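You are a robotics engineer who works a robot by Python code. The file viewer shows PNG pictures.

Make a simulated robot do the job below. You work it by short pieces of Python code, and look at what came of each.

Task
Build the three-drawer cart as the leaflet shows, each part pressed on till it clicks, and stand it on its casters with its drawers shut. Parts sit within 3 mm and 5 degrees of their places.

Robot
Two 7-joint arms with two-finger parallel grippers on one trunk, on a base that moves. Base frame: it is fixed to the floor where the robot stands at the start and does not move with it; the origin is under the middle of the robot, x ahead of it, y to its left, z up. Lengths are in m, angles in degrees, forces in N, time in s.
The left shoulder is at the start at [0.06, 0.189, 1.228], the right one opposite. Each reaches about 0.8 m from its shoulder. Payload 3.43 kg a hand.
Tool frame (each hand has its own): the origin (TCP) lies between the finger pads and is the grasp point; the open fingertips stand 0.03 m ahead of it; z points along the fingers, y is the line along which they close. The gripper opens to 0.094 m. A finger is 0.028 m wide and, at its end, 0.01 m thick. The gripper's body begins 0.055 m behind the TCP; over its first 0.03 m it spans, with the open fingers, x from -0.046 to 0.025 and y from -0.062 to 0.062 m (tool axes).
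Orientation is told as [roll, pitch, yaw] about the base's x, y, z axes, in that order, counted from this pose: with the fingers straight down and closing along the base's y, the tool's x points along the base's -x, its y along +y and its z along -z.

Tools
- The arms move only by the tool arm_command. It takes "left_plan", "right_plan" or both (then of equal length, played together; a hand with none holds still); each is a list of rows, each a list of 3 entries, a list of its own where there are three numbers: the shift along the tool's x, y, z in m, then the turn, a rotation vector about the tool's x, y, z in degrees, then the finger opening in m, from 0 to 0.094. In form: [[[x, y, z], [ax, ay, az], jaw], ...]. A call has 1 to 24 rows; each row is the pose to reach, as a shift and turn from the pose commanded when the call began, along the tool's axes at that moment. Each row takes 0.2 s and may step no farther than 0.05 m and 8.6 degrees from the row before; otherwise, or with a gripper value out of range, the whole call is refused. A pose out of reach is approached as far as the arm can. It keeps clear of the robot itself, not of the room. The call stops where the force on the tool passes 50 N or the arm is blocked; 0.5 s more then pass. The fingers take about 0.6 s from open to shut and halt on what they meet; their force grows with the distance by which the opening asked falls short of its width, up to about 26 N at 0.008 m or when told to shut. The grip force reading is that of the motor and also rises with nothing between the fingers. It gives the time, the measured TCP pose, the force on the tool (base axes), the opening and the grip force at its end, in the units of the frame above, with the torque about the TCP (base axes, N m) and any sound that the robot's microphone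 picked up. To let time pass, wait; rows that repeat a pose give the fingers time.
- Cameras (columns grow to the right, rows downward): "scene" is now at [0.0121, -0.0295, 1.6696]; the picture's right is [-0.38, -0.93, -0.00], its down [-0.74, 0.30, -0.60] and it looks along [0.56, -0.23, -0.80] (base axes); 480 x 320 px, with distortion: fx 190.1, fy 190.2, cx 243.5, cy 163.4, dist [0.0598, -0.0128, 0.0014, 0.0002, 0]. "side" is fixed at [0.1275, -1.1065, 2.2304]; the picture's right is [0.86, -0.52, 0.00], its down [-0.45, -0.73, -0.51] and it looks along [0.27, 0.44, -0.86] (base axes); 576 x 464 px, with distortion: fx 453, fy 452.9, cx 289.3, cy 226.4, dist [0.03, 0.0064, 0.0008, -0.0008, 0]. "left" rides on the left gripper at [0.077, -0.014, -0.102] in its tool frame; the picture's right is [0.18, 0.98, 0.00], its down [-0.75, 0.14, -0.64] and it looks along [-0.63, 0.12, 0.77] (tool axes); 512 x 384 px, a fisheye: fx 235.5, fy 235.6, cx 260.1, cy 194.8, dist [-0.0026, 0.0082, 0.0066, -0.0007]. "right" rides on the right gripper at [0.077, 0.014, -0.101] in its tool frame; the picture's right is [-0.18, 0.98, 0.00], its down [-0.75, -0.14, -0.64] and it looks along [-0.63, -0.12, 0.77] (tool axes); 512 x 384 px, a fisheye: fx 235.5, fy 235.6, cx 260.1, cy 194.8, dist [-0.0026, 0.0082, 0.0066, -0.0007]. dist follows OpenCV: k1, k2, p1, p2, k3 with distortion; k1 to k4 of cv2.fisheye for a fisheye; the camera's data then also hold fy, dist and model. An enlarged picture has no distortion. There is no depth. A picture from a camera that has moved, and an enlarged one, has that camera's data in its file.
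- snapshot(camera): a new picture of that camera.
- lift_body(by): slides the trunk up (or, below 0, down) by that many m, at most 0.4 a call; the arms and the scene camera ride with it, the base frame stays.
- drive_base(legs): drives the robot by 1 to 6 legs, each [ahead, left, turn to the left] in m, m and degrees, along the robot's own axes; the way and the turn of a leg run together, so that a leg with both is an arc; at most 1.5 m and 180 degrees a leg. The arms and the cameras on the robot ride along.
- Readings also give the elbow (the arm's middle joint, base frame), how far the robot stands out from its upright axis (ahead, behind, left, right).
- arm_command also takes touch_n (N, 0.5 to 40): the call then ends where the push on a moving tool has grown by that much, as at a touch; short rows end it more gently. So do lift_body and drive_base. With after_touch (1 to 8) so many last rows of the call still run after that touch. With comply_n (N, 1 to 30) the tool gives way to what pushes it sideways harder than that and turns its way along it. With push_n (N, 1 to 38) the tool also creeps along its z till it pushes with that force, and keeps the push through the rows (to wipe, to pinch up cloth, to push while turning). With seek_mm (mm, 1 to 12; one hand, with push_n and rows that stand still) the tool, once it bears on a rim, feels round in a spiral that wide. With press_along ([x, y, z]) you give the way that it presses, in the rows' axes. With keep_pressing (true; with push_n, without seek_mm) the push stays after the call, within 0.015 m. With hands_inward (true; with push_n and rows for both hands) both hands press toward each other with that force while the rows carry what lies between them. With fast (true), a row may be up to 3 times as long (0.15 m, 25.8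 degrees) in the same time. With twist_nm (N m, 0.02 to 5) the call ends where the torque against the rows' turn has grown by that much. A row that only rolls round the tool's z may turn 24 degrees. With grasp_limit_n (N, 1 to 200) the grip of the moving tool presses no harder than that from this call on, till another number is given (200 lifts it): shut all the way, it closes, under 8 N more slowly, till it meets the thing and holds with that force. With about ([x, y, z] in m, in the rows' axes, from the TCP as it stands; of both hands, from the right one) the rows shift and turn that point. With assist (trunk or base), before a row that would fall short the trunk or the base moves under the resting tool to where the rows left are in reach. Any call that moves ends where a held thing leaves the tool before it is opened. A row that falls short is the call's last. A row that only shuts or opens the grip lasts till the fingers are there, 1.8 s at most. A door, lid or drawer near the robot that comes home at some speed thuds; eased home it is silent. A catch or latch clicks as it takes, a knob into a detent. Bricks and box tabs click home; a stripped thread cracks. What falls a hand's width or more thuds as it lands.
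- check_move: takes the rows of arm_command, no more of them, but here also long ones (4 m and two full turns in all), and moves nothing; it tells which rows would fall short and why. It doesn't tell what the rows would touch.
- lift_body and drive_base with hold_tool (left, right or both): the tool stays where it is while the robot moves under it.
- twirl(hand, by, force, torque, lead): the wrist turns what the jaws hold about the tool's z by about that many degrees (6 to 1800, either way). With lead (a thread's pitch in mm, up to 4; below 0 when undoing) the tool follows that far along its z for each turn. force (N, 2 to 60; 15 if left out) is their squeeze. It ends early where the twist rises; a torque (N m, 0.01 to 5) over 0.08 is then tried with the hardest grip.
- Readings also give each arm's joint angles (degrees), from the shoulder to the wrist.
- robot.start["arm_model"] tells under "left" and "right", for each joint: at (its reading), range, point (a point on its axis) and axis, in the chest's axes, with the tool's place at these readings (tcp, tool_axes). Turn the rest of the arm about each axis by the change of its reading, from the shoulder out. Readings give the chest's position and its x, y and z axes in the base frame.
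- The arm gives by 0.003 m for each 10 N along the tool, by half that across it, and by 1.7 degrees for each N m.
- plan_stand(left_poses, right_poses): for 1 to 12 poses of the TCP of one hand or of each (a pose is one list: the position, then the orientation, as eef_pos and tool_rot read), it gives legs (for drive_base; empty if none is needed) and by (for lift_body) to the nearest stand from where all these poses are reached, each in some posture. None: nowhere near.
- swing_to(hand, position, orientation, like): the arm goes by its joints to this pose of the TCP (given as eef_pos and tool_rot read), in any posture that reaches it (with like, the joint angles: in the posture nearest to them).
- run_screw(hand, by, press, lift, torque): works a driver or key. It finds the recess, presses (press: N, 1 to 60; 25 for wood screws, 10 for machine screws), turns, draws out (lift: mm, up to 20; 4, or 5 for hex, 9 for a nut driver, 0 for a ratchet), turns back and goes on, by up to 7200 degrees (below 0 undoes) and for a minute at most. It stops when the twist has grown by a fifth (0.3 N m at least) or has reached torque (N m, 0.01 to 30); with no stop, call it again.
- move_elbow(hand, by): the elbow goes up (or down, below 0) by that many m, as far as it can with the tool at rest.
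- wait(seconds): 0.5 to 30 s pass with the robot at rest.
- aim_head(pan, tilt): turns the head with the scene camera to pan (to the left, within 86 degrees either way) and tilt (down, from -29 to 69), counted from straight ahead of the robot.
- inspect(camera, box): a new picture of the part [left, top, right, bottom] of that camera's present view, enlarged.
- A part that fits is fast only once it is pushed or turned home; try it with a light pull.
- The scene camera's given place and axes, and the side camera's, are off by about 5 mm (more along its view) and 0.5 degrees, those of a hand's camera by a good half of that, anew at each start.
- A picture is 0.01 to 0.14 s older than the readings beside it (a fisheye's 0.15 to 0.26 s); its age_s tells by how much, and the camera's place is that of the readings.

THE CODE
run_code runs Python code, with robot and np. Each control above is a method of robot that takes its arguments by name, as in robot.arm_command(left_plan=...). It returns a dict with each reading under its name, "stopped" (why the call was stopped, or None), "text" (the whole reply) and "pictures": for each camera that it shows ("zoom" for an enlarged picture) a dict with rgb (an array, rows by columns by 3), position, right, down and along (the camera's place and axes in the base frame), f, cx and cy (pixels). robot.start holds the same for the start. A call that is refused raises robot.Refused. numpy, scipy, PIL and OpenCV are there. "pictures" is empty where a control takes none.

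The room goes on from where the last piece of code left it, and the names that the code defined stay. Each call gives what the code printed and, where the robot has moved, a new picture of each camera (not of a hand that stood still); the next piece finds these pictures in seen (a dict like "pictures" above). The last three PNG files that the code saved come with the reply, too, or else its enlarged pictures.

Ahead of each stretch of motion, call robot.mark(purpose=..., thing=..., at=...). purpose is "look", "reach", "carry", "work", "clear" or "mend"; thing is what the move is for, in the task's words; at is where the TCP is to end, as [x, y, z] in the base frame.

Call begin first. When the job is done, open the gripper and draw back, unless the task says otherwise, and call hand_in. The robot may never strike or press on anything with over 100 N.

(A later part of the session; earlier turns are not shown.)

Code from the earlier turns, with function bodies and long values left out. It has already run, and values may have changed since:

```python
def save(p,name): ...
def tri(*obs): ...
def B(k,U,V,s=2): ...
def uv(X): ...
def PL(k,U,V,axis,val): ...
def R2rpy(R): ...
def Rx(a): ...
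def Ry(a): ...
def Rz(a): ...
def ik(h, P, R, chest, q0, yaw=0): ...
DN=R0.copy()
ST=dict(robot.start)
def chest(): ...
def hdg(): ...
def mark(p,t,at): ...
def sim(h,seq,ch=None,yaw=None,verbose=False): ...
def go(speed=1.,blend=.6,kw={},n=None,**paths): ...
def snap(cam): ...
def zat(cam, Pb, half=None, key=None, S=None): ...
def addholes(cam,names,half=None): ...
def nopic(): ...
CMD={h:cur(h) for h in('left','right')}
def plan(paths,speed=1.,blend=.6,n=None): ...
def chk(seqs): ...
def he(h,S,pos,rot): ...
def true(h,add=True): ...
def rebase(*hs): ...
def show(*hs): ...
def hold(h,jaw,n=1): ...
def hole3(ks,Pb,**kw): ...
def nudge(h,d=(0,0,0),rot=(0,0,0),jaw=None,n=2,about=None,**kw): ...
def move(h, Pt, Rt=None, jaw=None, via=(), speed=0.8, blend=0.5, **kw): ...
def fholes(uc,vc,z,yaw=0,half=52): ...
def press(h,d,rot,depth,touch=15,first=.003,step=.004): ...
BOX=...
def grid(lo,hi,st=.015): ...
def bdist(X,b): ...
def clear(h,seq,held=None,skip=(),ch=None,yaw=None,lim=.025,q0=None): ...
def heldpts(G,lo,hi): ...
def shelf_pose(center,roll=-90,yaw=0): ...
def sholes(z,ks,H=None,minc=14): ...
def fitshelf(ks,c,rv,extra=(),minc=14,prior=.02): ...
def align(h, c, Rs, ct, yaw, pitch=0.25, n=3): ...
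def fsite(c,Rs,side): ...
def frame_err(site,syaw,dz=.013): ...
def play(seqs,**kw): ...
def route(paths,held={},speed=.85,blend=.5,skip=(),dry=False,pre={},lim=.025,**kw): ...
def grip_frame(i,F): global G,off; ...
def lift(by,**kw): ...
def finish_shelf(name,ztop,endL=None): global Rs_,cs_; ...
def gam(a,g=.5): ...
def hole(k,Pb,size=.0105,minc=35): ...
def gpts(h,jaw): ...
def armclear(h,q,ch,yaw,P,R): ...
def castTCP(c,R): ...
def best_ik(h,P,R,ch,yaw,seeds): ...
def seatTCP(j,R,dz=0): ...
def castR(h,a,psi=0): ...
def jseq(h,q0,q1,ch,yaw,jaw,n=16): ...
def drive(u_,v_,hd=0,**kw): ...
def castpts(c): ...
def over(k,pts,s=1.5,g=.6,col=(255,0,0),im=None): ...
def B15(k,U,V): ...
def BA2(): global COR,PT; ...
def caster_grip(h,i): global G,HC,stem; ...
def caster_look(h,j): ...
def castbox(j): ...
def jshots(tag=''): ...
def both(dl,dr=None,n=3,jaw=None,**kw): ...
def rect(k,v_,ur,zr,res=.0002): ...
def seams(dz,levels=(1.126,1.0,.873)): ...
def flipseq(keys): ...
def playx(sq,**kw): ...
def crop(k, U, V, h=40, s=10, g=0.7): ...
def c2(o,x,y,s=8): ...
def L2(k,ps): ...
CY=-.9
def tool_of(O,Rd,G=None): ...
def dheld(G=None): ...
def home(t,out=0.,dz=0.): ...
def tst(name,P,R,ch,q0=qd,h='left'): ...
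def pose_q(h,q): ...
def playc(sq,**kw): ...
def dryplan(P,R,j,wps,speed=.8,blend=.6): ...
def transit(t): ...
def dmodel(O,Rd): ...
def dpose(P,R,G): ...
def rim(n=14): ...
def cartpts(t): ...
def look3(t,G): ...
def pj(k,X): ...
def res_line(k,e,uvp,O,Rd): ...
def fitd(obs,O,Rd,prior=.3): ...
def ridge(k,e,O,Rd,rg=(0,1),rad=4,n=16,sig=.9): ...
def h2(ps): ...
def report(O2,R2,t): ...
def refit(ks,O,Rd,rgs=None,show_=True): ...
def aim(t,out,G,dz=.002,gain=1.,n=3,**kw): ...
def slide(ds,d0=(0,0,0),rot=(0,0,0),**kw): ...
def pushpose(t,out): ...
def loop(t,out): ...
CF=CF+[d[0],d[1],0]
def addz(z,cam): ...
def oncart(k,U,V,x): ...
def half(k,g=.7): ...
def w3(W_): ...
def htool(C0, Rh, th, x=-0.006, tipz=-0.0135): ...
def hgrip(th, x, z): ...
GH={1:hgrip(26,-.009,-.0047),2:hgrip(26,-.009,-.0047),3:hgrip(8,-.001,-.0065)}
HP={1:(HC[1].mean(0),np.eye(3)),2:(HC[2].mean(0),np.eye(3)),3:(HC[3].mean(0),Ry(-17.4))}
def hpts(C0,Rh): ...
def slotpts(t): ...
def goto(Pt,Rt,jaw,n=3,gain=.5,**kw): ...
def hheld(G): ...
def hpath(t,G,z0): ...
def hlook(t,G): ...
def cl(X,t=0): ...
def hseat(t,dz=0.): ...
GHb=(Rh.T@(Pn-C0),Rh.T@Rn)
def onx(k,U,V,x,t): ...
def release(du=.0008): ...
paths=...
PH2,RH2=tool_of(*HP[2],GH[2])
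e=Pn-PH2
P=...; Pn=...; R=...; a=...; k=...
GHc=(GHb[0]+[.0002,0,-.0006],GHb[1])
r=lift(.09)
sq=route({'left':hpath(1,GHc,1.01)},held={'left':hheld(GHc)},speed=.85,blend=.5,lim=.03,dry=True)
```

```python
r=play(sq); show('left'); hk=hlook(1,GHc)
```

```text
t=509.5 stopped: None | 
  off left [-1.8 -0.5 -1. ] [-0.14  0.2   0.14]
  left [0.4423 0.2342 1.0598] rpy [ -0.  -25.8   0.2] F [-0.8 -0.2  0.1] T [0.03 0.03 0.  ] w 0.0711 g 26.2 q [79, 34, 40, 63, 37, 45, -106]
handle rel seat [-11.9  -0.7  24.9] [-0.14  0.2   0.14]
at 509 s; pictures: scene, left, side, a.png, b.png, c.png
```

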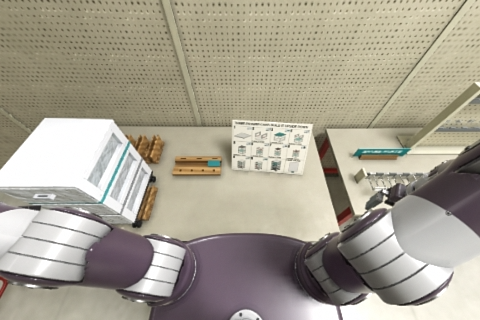

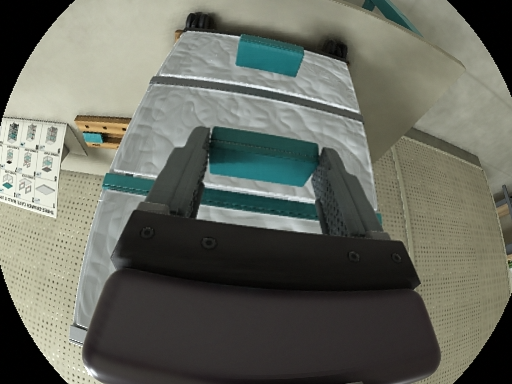

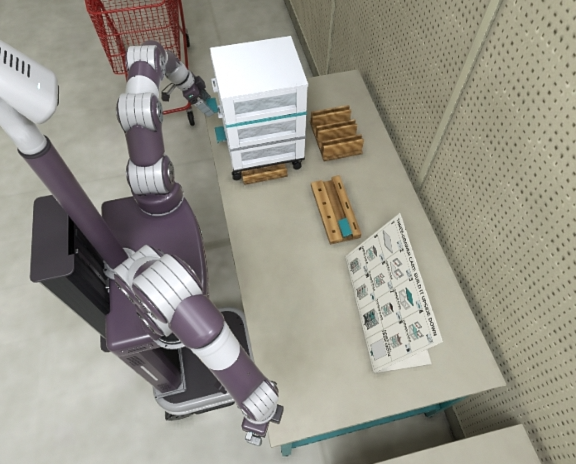

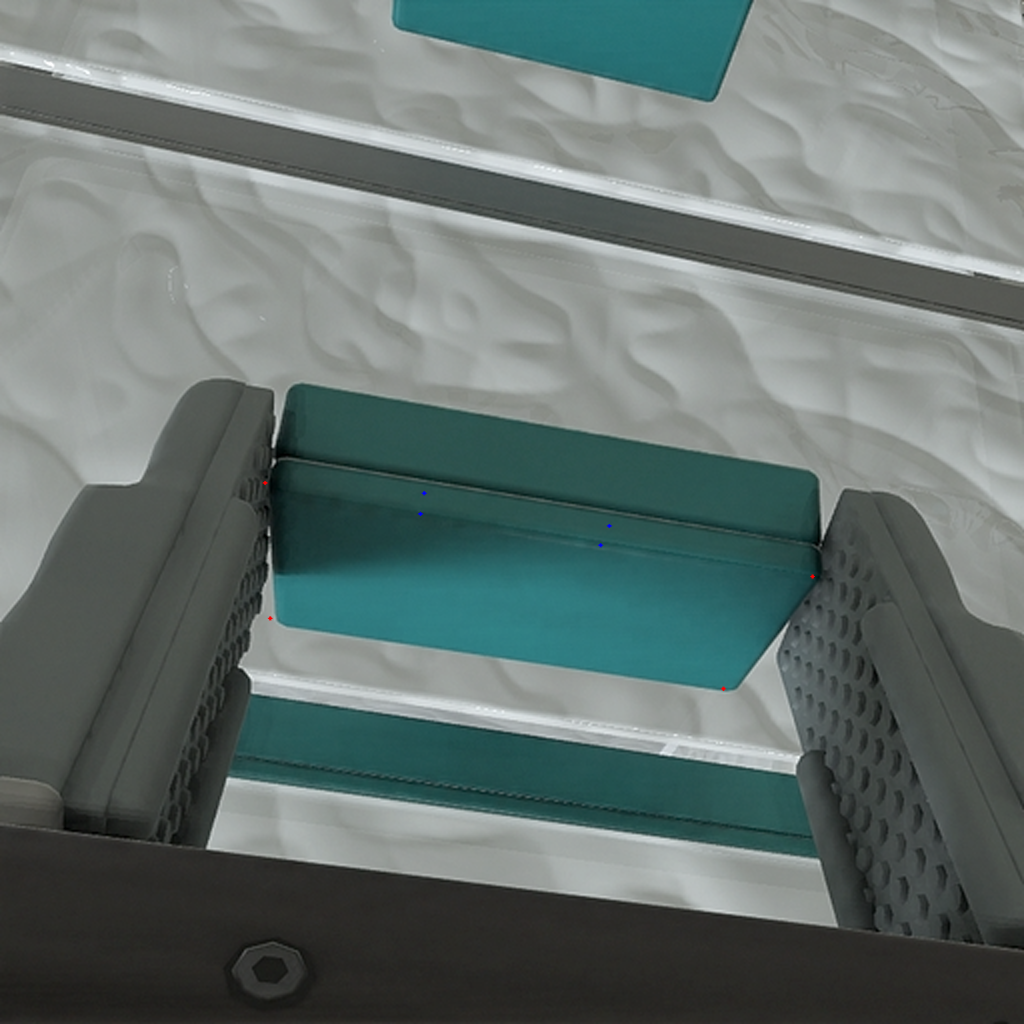

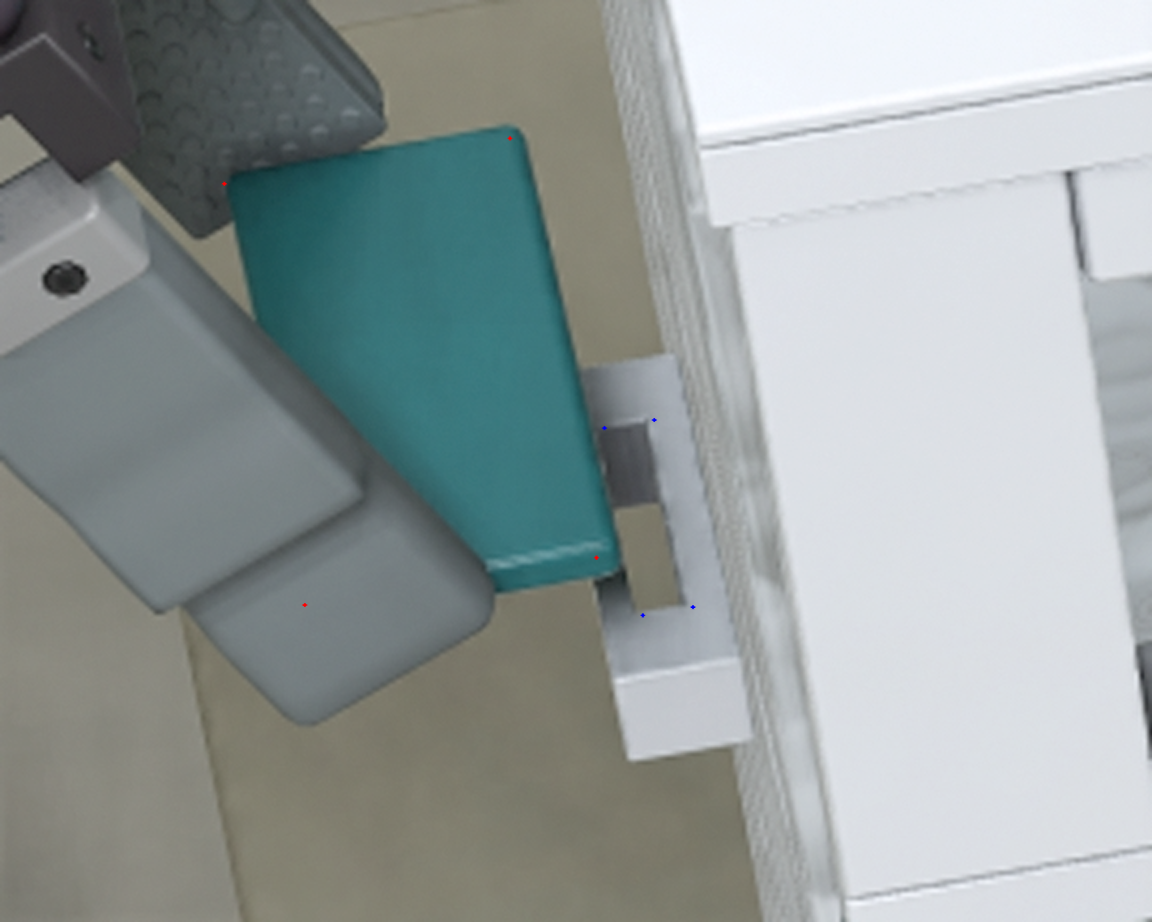

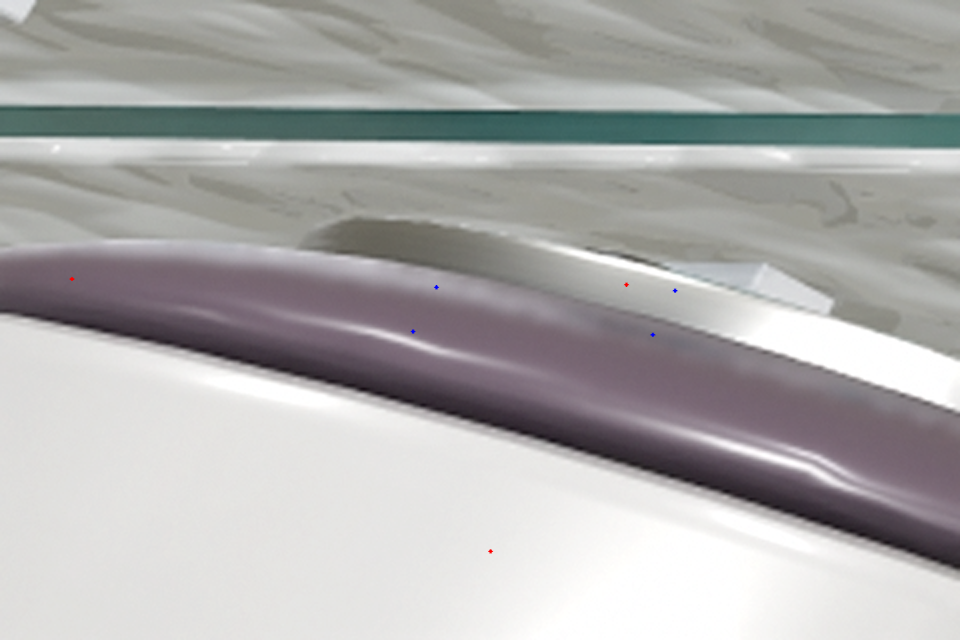

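```python
hl,hs,_=hk; X=[]
for nm,p,q in[('rear R',(282,619),(610,543)),('rear L',(729,686),(517,131)),('front L',(816,575),(234,181))]:
    Y,e=tri(B(hl,*p),B(hs,*q)); X.append(cl(uv(Y),1)); print(nm,X[-1].round(1),e)
zt=home(1)[2]-.0303
SLp=np.array([cl(PL(hs,*p,2,zt),1) for p in[(600,428),(648,421),(685,606),(638,612)]]); print('slot',SLp.round(1),SLp.mean(0))
yaw=np.degrees(np.arctan2(X[0][0]-X[1][0],X[1][1]-X[0][1])); cx=(X[0][0]+X[1][0])/2-17.05; cy=(X[0][1]+X[1][1])/2; cz=np.mean([x[2] for x in X]); print(yaw,cx,cy,cz)
```

```text
rear R [-15.2 -33.7  -1. ] [0.0005, 0.0005]
rear L [-16.1  35.8  -1.4] [0.0003, 0.0003]
front L [-49.9  35.4  -1.4] [0.0001, 0.0001]
slot [[-13.   15.8 -30.3]
 [ -7.2  15.6 -30.3]
 [ -7.4 -15.4 -30.3]
 [-13.  -15.1 -30.3]] [-10.153    0.2424 -30.3   ]
0.7400051038536021 -32.68667875203779 1.0456931520943087 -1.2826249940167676
at 509 s; pictures: none, as the robot has not moved
```

```python
Pn,Rn=true('left',False); C0=home(1)+Rz(CY)@(np.array([cx-.15,cy-.24,cz+.6])/1000); Rh=Rz(CY+.55)@Ry(.2)@Rx(-.14)
GHd=(Rh.T@(Pn-C0),Rh.T@Rn); print(GHd[0],GHc[0])
Pt,Rt=tool_of(*hseat(1,.0215),GHd)
r=goto(Pt+[-.0003,0,0],Rt,0.,n=3,gain=.4)
hk=hlook(1,GHd)
```

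```text
[-0.0226 -0.0007  0.0222] [-0.0215  0.0006  0.022 ]
t=510.3 stopped: None | 
  off left [ 0.4 -0.8  0.6] [ 0.11 -0.09  0.02]
  left [0.4536 0.2328 1.0575] rpy [  0.3 -26.1  -0.5] F [ 0.3  0.4 -0.1] T [-0.03 -0.01  0.  ] w 0.0711 g 26.4 q [78, 34, 40, 62, 38, 45, -106]
  to target [ 0.9 -0.7  0.9] [ 0.14 -0.14 -0.02]
handle rel seat [ 0.7 -0.6 22.4] [ 0.15 -0.14 -0.02]
at 510 s; pictures: scene, left, side, a.png, b.png, c.png
```

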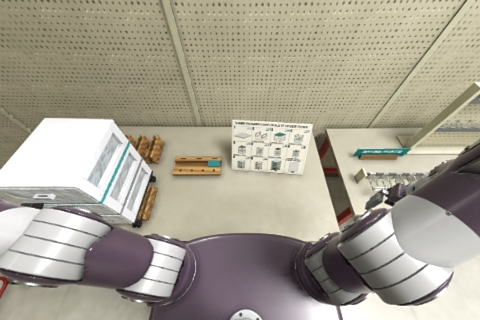

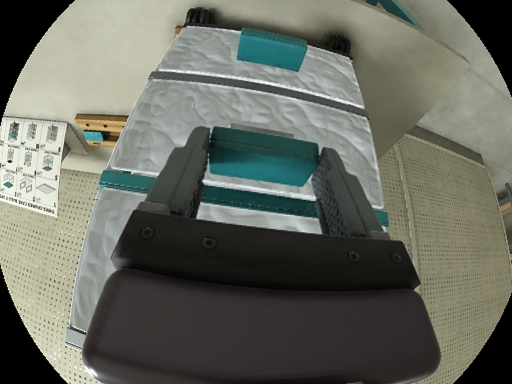

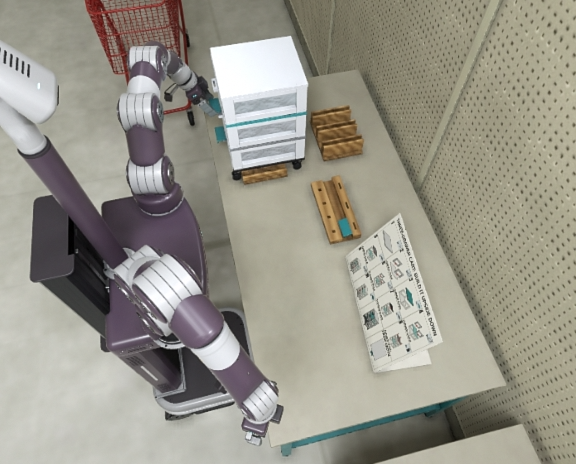

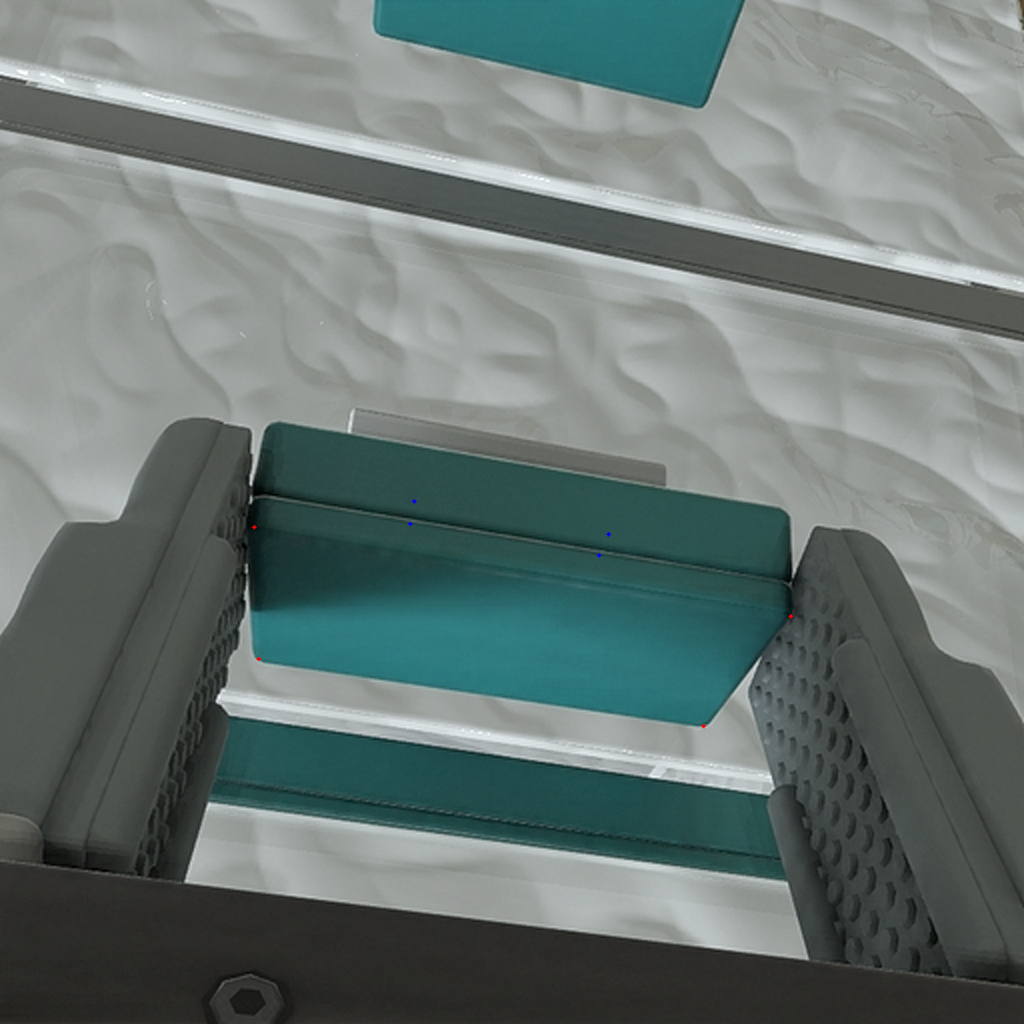

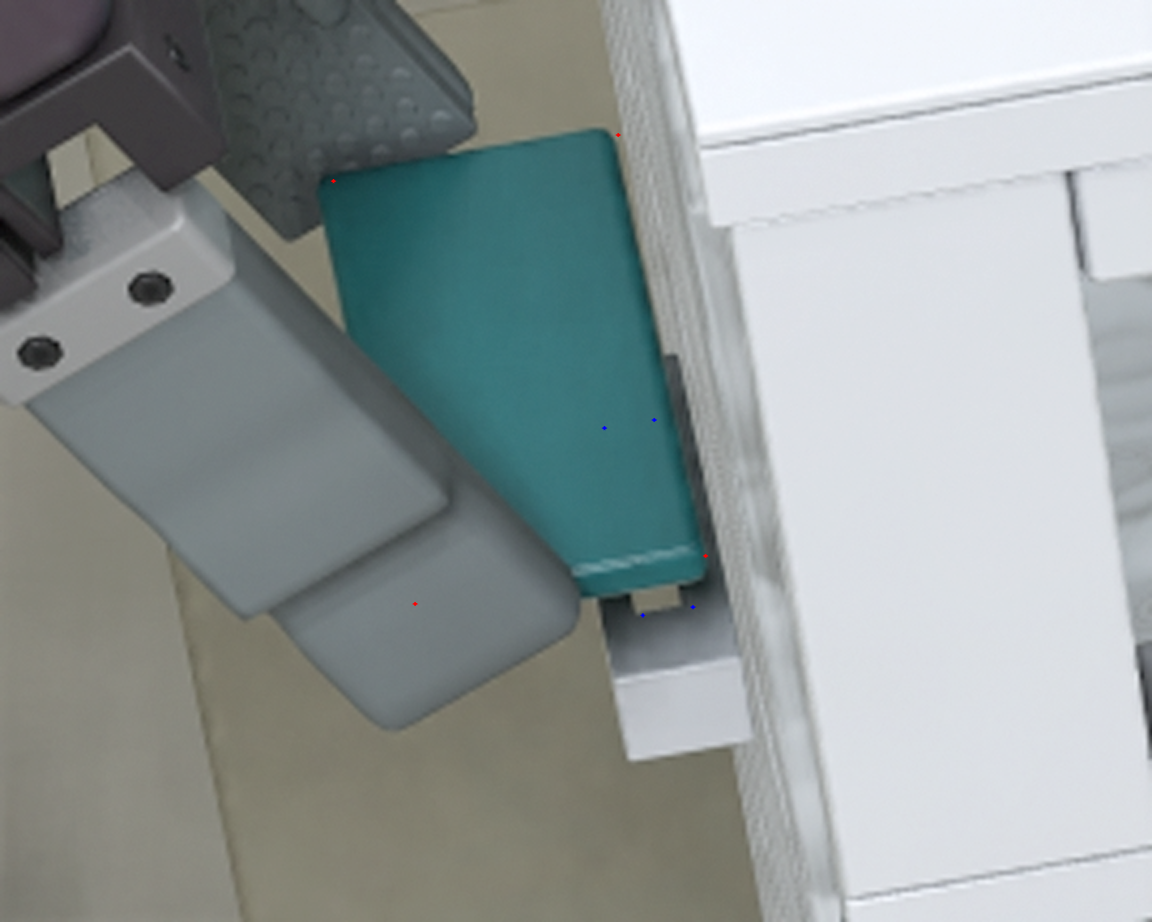

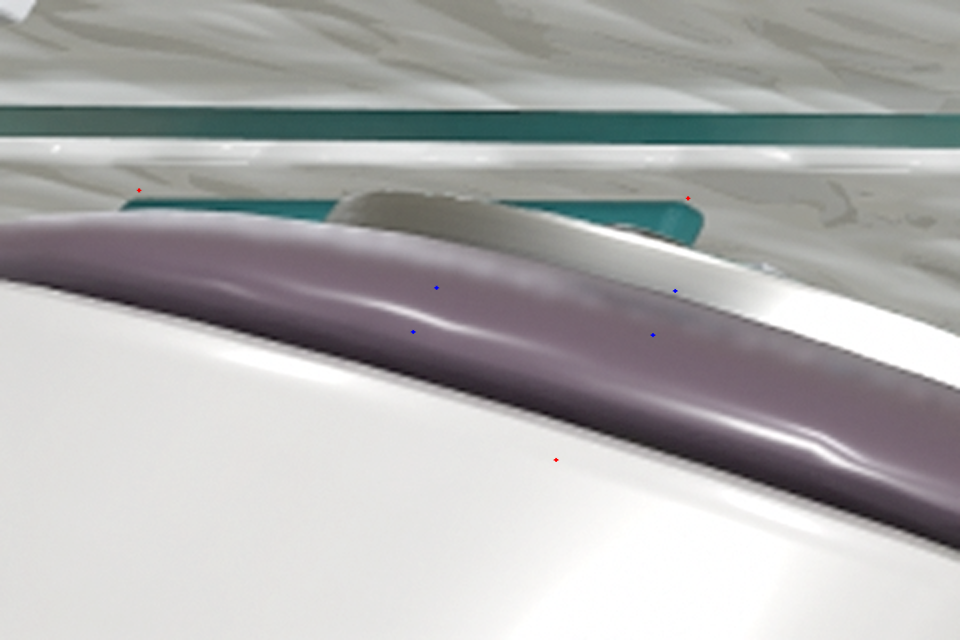

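```python
hl=hk[0]
lg=[onx(hl,*p,-.0175,1) for p in[(353,409),(666,465)]]; print('lug',lg,np.mean(lg,0))
Pn,Rn=true('left',False); C0,Rh=dpose(Pn,Rn,GHd); xf=cl(C0,1)[0]/1000-.018
hs_=[onx(hl,*p,xf+.0005,1) for p in[(252,497),(791,583)]]; print('handle seam',hs_,np.mean(hs_,0))
dy=(np.mean(lg,0)[1]-np.mean(hs_,0)[1])/1000; off=CMD['left'][0]-Pn; print(dy,off)
mark('work','second handle: press it on',tool_of(*hseat(1),GHd)[0])
r=press('left',[.0004,float(np.clip(dy-.5*off[1],-.002,.002))],[-.1,0,-.2],.024,touch=5,first=.001,step=.004)
Pn,Rn=true('left',False); C0,Rh=dpose(Pn,Rn,GHd); e=(Rz(CY).T@(C0-hseat(1)[0])*1000); print(e.round(1))
if e[2]<2.5: r=press('left',[.0003,0],[0,0,0],.0055,touch=11,first=.001,step=.001)
hk=hlook(1,GHd)
```

```text
lug [array([-17.5   , -27.024 , -41.8073]), array([-17.5   ,  23.5454, -41.8409])] [-17.5     -1.7393 -41.8241]
handle seam [array([-38.9171, -36.4663,  -7.0036]), array([-38.9171,  34.4337,  -7.6633])] [-38.9171  -1.0163  -7.3334]
-0.0007230389935063002 [-0.0003  0.0006 -0.0004]
t=512.0 stopped: None | 
  off left [-0.9  1.5  3.8] [ 0.08 -0.1  -0.17]
  left [0.4528 0.2338 1.0369] rpy [  0.2 -26.2  -0.9] F [-1.1  0.4  0.9] T [ 0.04  0.08 -0.01] w 0.0711 g 25.7 q [78, 37, 40, 60, 39, 44, -108]
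[-0.1  0.3  1.9]
t=513.8 stopped: stopped in row 6 (left hand): the force on the tool changed by as much as was asked; the commanded pose now lies on the row's line, as far along as the tool got | 
   heard snap
  off left [-0.2  0.9  7. ] [ 0.14 -0.02 -0.24]
  left [0.4535 0.2337 1.0357] rpy [  0.3 -26.1  -1. ] F [-0.8 -0.5  2.4] T [-0.06  0.05  0.01] w 0.0711 g 26.0 q [78, 38, 40, 60, 39, 44, -108]
handle rel seat [0.6 0.1 0.7] [ 0.14 -0.12 -0.53]
at 514 s; pictures: scene, left, side, a.png, b.png, c.png
```

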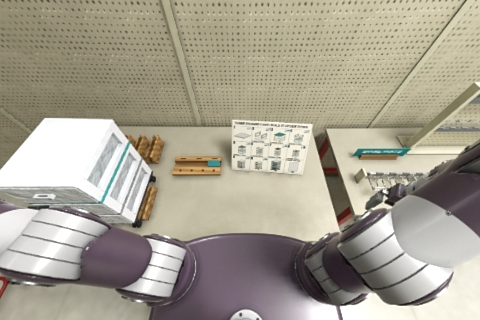

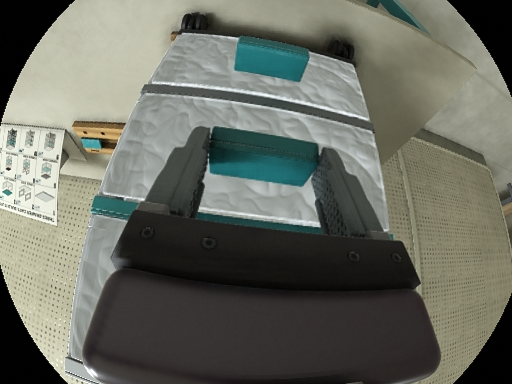

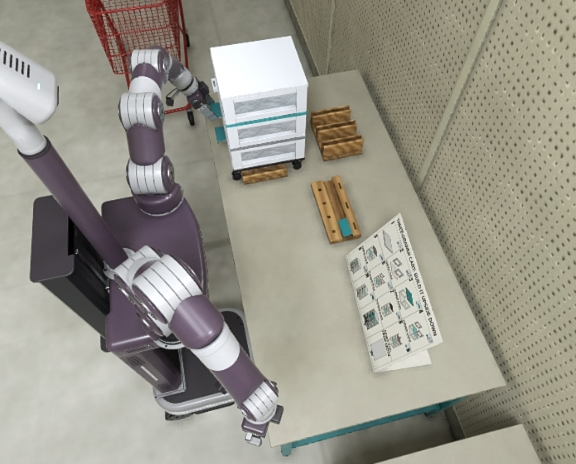

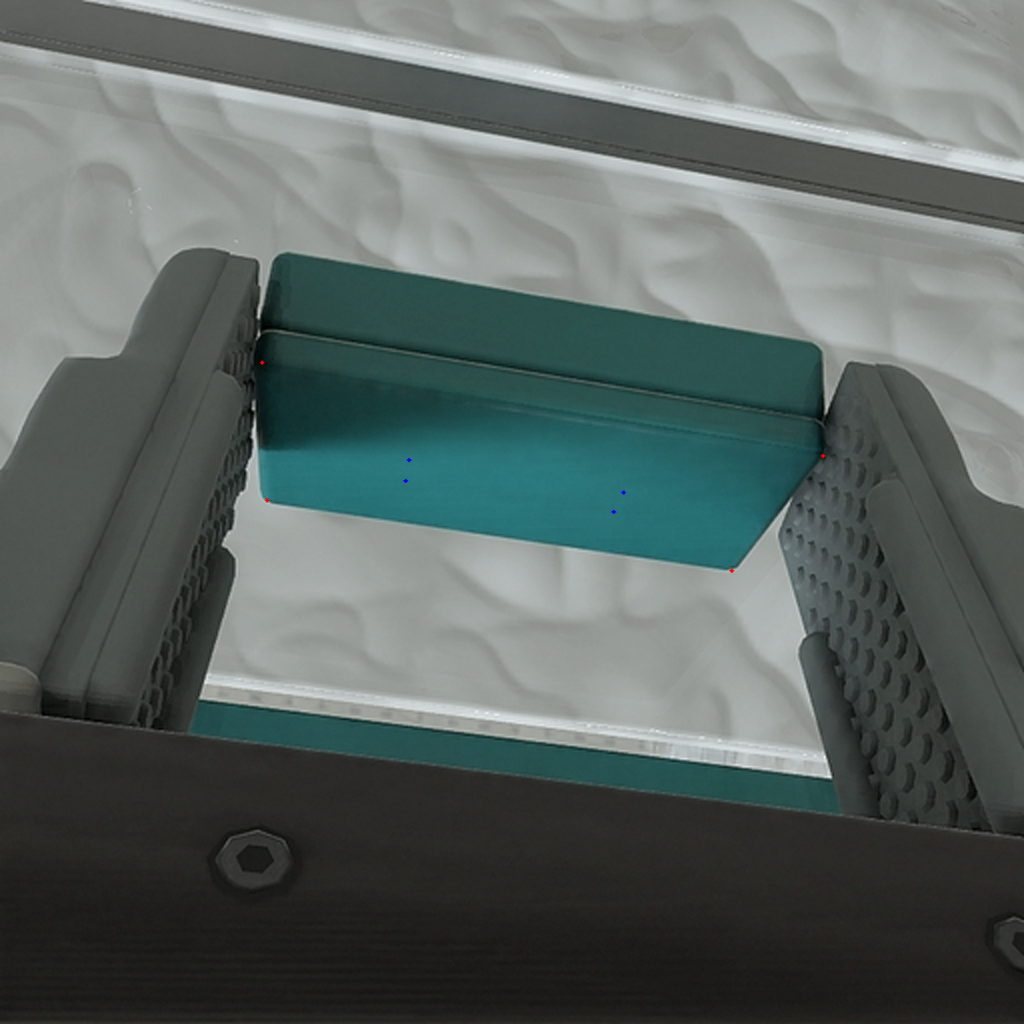

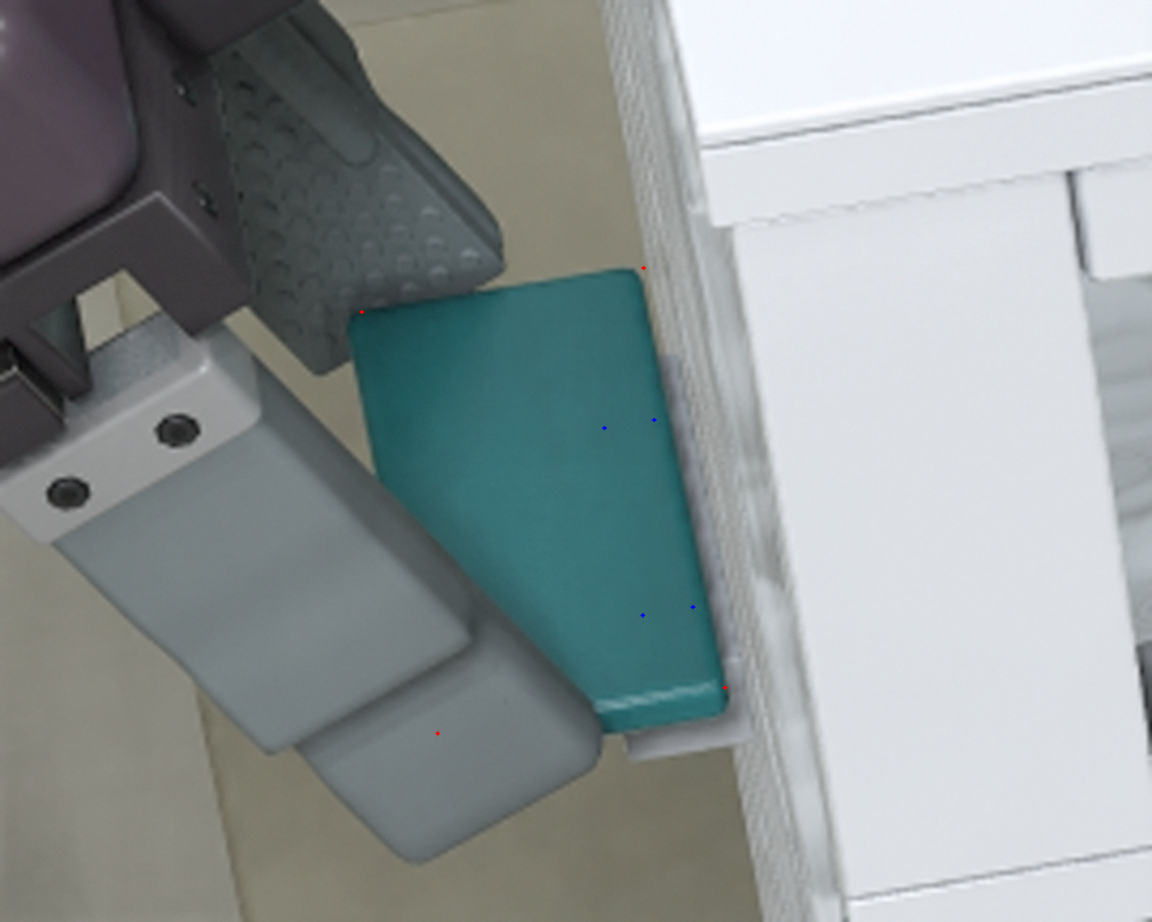

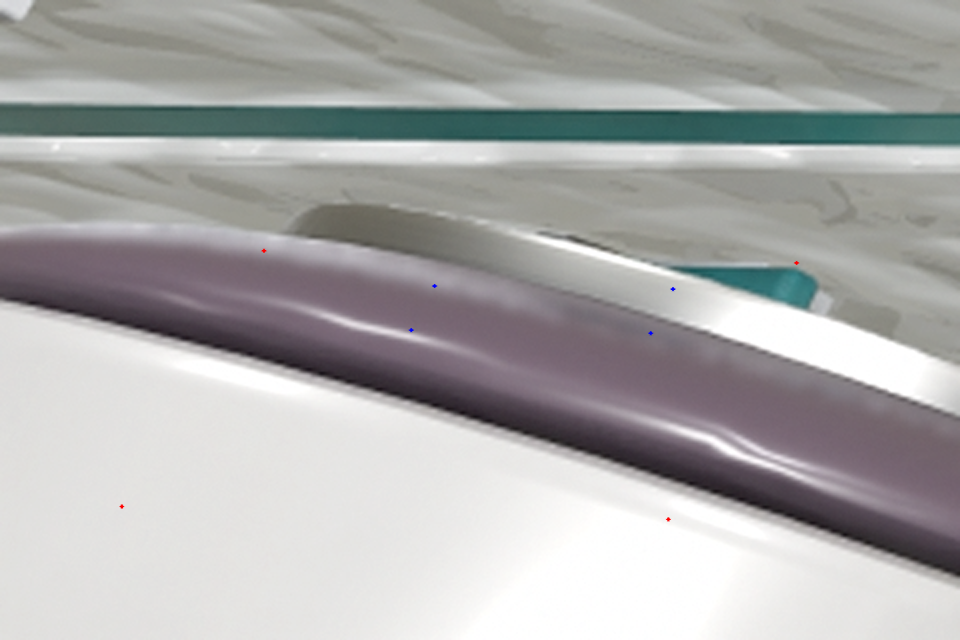

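```python
r=play({'left':hold('left',.088,1)})
BOX['lug1']=([.457,.197,.99],[.50,.27,1.017])
PH3,RH3=tool_of(*HP[3],GH[3]); print(PH3,R2rpy(RH3))
P,R=CMD['left']
paths={'left':[(P+[-.035,0,.02],R,.088),(np.array([.395,.10,1.07]),Ry(-14)@DN,.088),(np.array([.51,-.03,1.05]),Ry(-8)@DN,.088),(np.array([.73,-.20,.93]),Ry(-10)@DN,.088),(PH3-RH3[:,2]*.07,RH3,.088),(PH3-RH3[:,2]*.025,RH3,.088)]}
sq=route(paths,speed=.9,blend=.5,lim=.03,skip=['tray'],dry=True)
qq=np.array(ST['left_joint angles'])
for P,R,j in sq['left']+[(PH3,RH3,0)]:
    qq,e=ik('left',P,R,chest(),qq,hdg()); print(P.round(3),qq.round(0),round(e,1))
```

```text
t=514.6 stopped: None | 
  off left [ 1.2  0.3 -0.9] [-0.2   0.02  0.07]
[ 0.8428 -0.2269  0.7917] [  0.  -25.4   0. ]
 clear left 21 rows; ik 0.0 end q [-1. 87. 15. 46. -4.  6.  5.] min|q6| 2.0 max dq 14.0 {('finger', 'lug1'): (0.011, 0), ('finger', 'cart'): (0.025, 6), ('body', 'cart'): (0.03, 6)}
 check: every row is in reach
[0.436 0.234 1.046] [  80.   35.   41.   62.   38.   44. -109.] 0.0
[0.415 0.212 1.058] [  81.   28.   44.   68.   37.   43. -110.] 0.0
[0.408 0.172 1.062] [  80.   19.   47.   78.   35.   37. -109.] 0.0
[0.401 0.132 1.067] [  78.   11.   50.   87.   32.   32. -105.] 0.0
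[0.403 0.094 1.068] [  74.    5.   51.   95.   30.   28. -101.] 0.0
[0.428 0.062 1.064] [ 67.   3.  51. 100.  29.  23. -94.] 0.0
[0.455 0.032 1.059] [ 59.   3.  51. 104.  29.  19. -86.] 0.0
[0.483 0.001 1.055] [ 50.   4.  48. 107.  27.  16. -76.] 0.0
[ 0.51  -0.029  1.048] [ 42.   8.  45. 109.  24.  13. -65.] 0.0
[ 0.54  -0.053  1.034] [ 34.  12.  44. 107.  26.  11. -59.] 0.0
[ 0.57  -0.076  1.017] [ 28.  18.  43. 104.  27.   9. -54.] 0.0
[ 0.6   -0.099  1.001] [ 22.  24.  39. 102.  27.   7. -48.] 0.0
[ 0.63  -0.123  0.985] [ 16.  32.  33. 100.  24.   6. -40.] 0.0
[ 0.66  -0.146  0.968] [ 12.  41.  26.  98.  17.   6. -28.] 0.0
[ 0.69  -0.169  0.952] [  7.  48.  22.  93.   9.   8. -16.] 0.0
[ 0.72  -0.192  0.935] [ 4. 54. 19. 86.  3. 11. -7.] 0.0
[ 0.75  -0.206  0.912] [ 2. 60. 18. 79.  2.  9. -4.] 0.0
[ 0.78  -0.216  0.885] [ 0. 67. 17. 73.  2.  4. -2.] 0.0
[ 0.808 -0.225  0.857] [-1. 72. 23. 58. -8.  2.  9.] 0.0
[ 0.825 -0.227  0.829] [-1. 82. 18. 51. -6.  4.  7.] 0.0
[ 0.832 -0.227  0.814] [-1. 87. 15. 46. -4.  6.  5.] 0.0
[ 0.843 -0.227  0.792] [-1. 97.  9. 37. -2. 11.  3.] 0.0
at 515 s; pictures: scene, left, side
```

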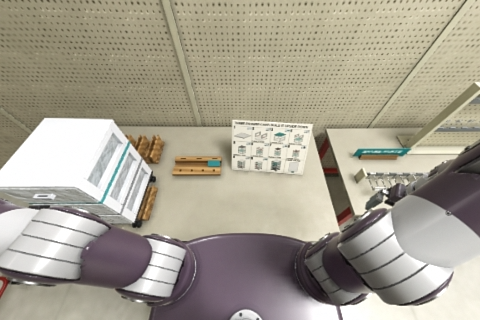

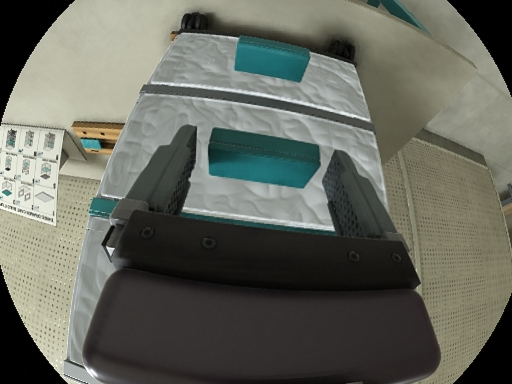

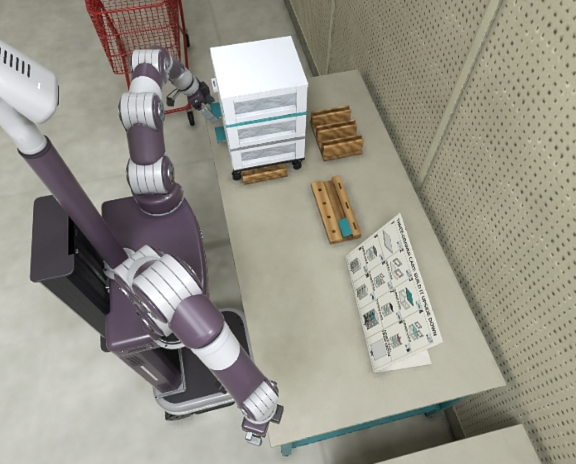

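```python
import inspect as _i
print(chest())
print(true('left',False))
print(type(sq), list(sq.keys()) if isinstance(sq,dict) else len(sq))
print(PH3,RH3)
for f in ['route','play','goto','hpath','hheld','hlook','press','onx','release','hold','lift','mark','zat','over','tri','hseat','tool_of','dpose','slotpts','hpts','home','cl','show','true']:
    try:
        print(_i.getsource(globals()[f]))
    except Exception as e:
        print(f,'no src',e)
```

```text
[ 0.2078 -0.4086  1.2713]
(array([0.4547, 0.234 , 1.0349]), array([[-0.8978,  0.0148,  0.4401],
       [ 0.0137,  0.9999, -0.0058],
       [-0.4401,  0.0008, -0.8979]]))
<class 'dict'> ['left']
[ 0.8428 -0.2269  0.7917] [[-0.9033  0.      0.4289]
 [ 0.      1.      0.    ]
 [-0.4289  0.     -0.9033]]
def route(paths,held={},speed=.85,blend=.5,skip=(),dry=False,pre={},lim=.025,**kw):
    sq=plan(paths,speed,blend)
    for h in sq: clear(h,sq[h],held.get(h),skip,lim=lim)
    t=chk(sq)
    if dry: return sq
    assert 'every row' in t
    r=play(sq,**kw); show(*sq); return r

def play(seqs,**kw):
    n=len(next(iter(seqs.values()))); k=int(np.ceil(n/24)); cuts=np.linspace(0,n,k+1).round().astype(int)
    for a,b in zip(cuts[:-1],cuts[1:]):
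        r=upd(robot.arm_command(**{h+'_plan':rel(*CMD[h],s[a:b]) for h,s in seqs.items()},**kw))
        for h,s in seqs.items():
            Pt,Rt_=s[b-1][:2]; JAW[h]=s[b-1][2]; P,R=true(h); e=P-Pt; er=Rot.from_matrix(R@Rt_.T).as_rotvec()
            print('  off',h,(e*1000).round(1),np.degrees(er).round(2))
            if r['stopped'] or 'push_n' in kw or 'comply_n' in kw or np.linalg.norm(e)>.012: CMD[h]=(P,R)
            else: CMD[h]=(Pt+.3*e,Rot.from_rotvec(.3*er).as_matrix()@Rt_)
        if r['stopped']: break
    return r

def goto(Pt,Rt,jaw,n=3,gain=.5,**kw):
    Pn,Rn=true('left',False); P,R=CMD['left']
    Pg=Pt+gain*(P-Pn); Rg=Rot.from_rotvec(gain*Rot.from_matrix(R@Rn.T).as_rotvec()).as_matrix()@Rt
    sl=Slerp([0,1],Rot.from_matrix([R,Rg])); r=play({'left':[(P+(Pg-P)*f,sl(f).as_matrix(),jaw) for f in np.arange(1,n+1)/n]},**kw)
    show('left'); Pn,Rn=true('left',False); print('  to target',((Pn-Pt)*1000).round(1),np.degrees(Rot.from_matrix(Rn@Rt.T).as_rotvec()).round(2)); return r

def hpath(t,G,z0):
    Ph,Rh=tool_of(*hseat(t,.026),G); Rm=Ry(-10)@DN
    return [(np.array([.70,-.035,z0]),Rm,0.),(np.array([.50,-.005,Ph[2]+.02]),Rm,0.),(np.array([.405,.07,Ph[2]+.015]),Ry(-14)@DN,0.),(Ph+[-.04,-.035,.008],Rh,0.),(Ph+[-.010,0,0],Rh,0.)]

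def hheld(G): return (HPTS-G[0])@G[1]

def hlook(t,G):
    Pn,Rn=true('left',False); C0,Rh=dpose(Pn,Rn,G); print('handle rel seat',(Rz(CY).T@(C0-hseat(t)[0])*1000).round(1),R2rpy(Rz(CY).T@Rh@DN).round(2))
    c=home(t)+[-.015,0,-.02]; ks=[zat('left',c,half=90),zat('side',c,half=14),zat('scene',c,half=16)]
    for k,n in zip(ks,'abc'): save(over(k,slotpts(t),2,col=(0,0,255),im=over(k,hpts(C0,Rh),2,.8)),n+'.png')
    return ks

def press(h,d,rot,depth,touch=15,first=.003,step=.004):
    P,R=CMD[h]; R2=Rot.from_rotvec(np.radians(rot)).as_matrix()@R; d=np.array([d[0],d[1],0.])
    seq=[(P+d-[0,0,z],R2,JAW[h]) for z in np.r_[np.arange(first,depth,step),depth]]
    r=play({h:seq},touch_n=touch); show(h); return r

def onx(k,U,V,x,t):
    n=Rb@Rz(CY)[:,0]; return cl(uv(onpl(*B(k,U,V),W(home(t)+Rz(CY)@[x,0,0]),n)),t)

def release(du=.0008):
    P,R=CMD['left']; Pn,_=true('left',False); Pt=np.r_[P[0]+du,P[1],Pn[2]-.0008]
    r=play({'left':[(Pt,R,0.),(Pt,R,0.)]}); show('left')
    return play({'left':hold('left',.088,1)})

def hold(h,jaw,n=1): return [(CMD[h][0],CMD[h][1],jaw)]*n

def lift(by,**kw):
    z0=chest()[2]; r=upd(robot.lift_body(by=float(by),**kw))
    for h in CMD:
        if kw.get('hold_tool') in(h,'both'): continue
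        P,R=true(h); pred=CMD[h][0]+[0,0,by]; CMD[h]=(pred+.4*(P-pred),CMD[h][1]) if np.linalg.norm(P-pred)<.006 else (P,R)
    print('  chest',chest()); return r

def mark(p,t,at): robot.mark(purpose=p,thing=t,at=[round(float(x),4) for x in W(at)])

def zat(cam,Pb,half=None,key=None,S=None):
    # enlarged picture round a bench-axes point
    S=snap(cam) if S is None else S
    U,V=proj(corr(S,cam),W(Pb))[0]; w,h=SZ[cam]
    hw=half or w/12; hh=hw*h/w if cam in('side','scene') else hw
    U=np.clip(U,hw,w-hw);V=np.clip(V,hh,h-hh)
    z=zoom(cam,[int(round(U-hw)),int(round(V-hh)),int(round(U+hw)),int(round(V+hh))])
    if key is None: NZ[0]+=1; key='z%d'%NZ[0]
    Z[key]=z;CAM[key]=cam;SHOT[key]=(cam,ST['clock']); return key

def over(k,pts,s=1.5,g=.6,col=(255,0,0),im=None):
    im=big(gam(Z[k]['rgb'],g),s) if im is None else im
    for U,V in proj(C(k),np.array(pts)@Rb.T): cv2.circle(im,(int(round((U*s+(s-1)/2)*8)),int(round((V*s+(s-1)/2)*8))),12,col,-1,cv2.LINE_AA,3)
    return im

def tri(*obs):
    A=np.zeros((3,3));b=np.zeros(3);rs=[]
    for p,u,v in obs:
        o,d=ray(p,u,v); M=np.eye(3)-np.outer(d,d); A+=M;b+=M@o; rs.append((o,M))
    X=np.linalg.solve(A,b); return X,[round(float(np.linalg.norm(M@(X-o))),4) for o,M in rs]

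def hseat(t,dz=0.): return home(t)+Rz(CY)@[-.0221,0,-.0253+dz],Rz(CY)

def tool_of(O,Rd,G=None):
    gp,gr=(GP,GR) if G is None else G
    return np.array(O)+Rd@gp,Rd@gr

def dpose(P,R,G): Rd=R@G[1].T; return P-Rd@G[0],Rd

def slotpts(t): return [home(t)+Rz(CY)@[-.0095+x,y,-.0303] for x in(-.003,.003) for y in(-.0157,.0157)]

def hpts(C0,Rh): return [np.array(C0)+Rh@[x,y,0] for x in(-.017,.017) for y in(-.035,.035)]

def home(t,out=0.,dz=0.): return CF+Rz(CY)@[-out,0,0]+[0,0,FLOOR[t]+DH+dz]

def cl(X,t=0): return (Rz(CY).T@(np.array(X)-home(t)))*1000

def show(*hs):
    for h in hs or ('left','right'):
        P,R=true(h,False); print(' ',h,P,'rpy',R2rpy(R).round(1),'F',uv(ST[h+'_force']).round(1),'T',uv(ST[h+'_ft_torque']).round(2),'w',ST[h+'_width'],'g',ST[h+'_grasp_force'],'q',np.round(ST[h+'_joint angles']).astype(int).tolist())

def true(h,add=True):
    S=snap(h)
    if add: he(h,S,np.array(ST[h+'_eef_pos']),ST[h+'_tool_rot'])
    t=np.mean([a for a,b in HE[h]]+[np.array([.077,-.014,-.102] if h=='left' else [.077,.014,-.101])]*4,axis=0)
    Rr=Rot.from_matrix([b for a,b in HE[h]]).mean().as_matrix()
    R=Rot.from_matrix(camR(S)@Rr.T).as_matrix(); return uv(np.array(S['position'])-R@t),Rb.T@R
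at 515 s; pictures: none, as the robot has not moved
```

```python
for P,R,j in sq['left']: print(np.round(P,4),R2rpy(R).round(1),round(j,3))
print(CMD['left'][0],R2rpy(CMD['left'][1]))
print(chk(sq))
print(BOX)
print(HP[3],GH[3],GHd)
```

```text
[0.436  0.2337 1.0457] [  0.2 -26.1  -1. ] 0.088
[0.4152 0.2123 1.0577] [  0.2 -24.2  -0.8] 0.088
[0.4078 0.1721 1.0622] [  0.1 -20.5  -0.5] 0.088
[0.4006 0.1316 1.0666] [  0.  -16.9  -0.2] 0.088
[0.4033 0.0939 1.0683] [  0.  -13.8  -0. ] 0.088
[0.4282 0.0625 1.0642] [  0.  -12.3   0. ] 0.088
[0.4554 0.0317 1.0595] [  0.  -10.8   0. ] 0.088
[0.4826 0.001  1.0548] [ 0.  -9.4  0. ] 0.088
[ 0.5103 -0.0286  1.0482] [ 0.  -8.3  0. ] 0.088
[ 0.5398 -0.0531  1.0337] [ 0.  -8.3  0. ] 0.088
[ 0.5699 -0.0763  1.0173] [ 0.  -8.5  0. ] 0.088
[ 0.5999 -0.0995  1.001 ] [ 0.  -8.8  0. ] 0.088
[ 0.6299 -0.1227  0.9846] [ 0.  -9.1  0. ] 0.088
[ 0.66   -0.1459  0.9682] [ 0.  -9.4  0. ] 0.088
[ 0.69   -0.1691  0.9518] [ 0.  -9.6  0. ] 0.088
[ 0.72   -0.1918  0.935 ] [  0.  -10.1   0. ] 0.088
[ 0.7499 -0.2065  0.9119] [  0.  -13.7   0. ] 0.088
[ 0.7797 -0.2161  0.8849] [  0.  -19.2   0. ] 0.088
[ 0.8081 -0.2248  0.8568] [  0.  -24.2   0. ] 0.088
[ 0.825  -0.2269  0.8292] [  0.  -25.4   0. ] 0.088
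[ 0.8321 -0.2269  0.8143] [  0.  -25.4   0. ] 0.088
[0.4538 0.2338 1.0355] [  0.2037 -26.1199  -0.9856]
 check: every row is in reach
every row is in reach
{'table': ([0.428, -0.88, 0.7], [1.18, 0.62, 0.741]), 'wall': ([1.19, -2, 0], [1.4, 2, 2.5]), 'frack': ([0.527, 0.076, 0.74], [0.707, 0.386, 0.777]), 'srack': ([0.88, 0.11, 0.74], [1.035, 0.35, 0.82]), 'tray': ([0.783, -0.268, 0.74], [0.905, 0.0, 0.776]), 'cart': ([0.494, 0.102, 0.742], [0.79, 0.359, 1.185]), 'leaf0': ([0.822, -0.78, 0.74], [1.02, -0.33, 0.7692]), 'leaf1': ([0.837, -0.78, 0.74], [1.02, -0.33, 0.7954]), 'leaf2': ([0.852, -0.78, 0.74], [1.02, -0.33, 0.8216]), 'leaf3': ([0.867, -0.78, 0.74], [1.02, -0.33, 0.8478]), 'leaf4': ([0.8819999999999999, -0.78, 0.74], [1.02, -0.33, 0.874]), 'leaf5': ([0.8969999999999999, -0.78, 0.74], [1.02, -0.33, 0.9002]), 'leaf6': ([0.9119999999999999, -0.78, 0.74], [1.02, -0.33, 0.9264]), 'leaf7': ([0.9269999999999999, -0.78, 0.74], [1.02, -0.33, 0.9526]), 'leaf8': ([0.942, -0.78, 0.74], [1.02, -0.33, 0.9788]), 'leaf9': ([0.957, -0.78, 0.74], [1.02, -0.33, 1.005]), 'lugs': ([0.457, 0.197, 0.865], [0.5, 0.27, 0.892]), 'lug1': ([0.457, 0.197, 0.99], [0.5, 0.27, 1.017]), 'lug2': ([0.478, 0.205, 1.117], [0.5, 0.262, 1.137])}
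(array([ 0.8549, -0.2269,  0.7706]), array([[ 0.9542, -0.    , -0.299 ],
       [ 0.    ,  1.    , -0.    ],
       [ 0.299 ,  0.    ,  0.9542]])) (array([-0.0052,  0.    ,  0.0237]), array([[-0.9903,  0.    ,  0.1392],
       [ 0.    ,  1.    ,  0.    ],
       [-0.1392,  0.    , -0.9903]])) (array([-0.0226, -0.0007,  0.0222]), array([[-0.8988, -0.0089,  0.4383],
       [-0.0072,  1.    ,  0.0055],
       [-0.4383,  0.0018, -0.8988]]))
at 515 s; pictures: scene, side
```

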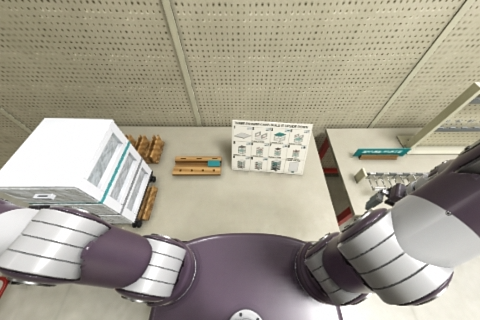

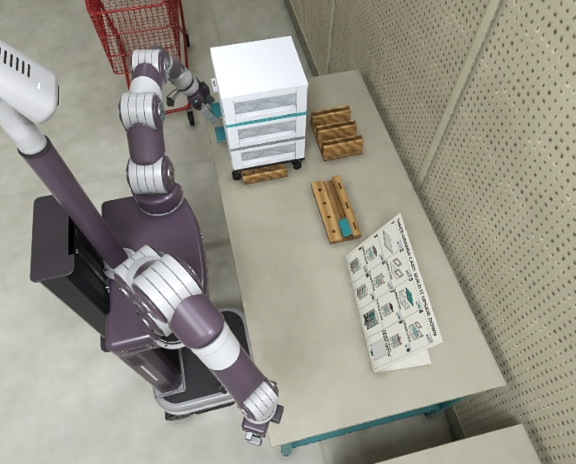

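```python
q=clear('left',sq['left'])
mark('reach','third handle',PH3)
r=play(sq); show('left'); print(r['stopped'], r.get('sound'))
k=zat('left',HP[3][0],half=110); save(over(k,hpts(*HP[3]),2,.8),'a.png')
k2=zat('side',HP[3][0],half=24); save(over(k2,hpts(*HP[3]),2,.8),'b.png')
k3=zat('scene',HP[3][0],half=24); save(over(k3,hpts(*HP[3]),2,.8),'c.png')
print(k,k2,k3)
```

```text
clear left 21 rows; ik 0.0 end q [-1. 87. 15. 46. -4.  6.  5.] min|q6| 2.0 max dq 14.0 {('finger', 'lug1'): (0.011, 0), ('finger', 'tray'): (0.005, 20)}
t=520.0 stopped: None | 
  off left [ 3.3 -0.9 -2.6] [-0.03  0.1   0.27]
  left [ 0.8353 -0.2278  0.8116] rpy [ -0.  -25.3   0.3] F [ 0.1 -1.   0.5] T [-0.02  0.02  0.04] w 0.0883 g 0.1 q [-1, 88, 14, 46, -3, 6, 4]
None None
z321 z322 z323
at 520 s; pictures: scene, left, side, a.png, b.png, c.png
```

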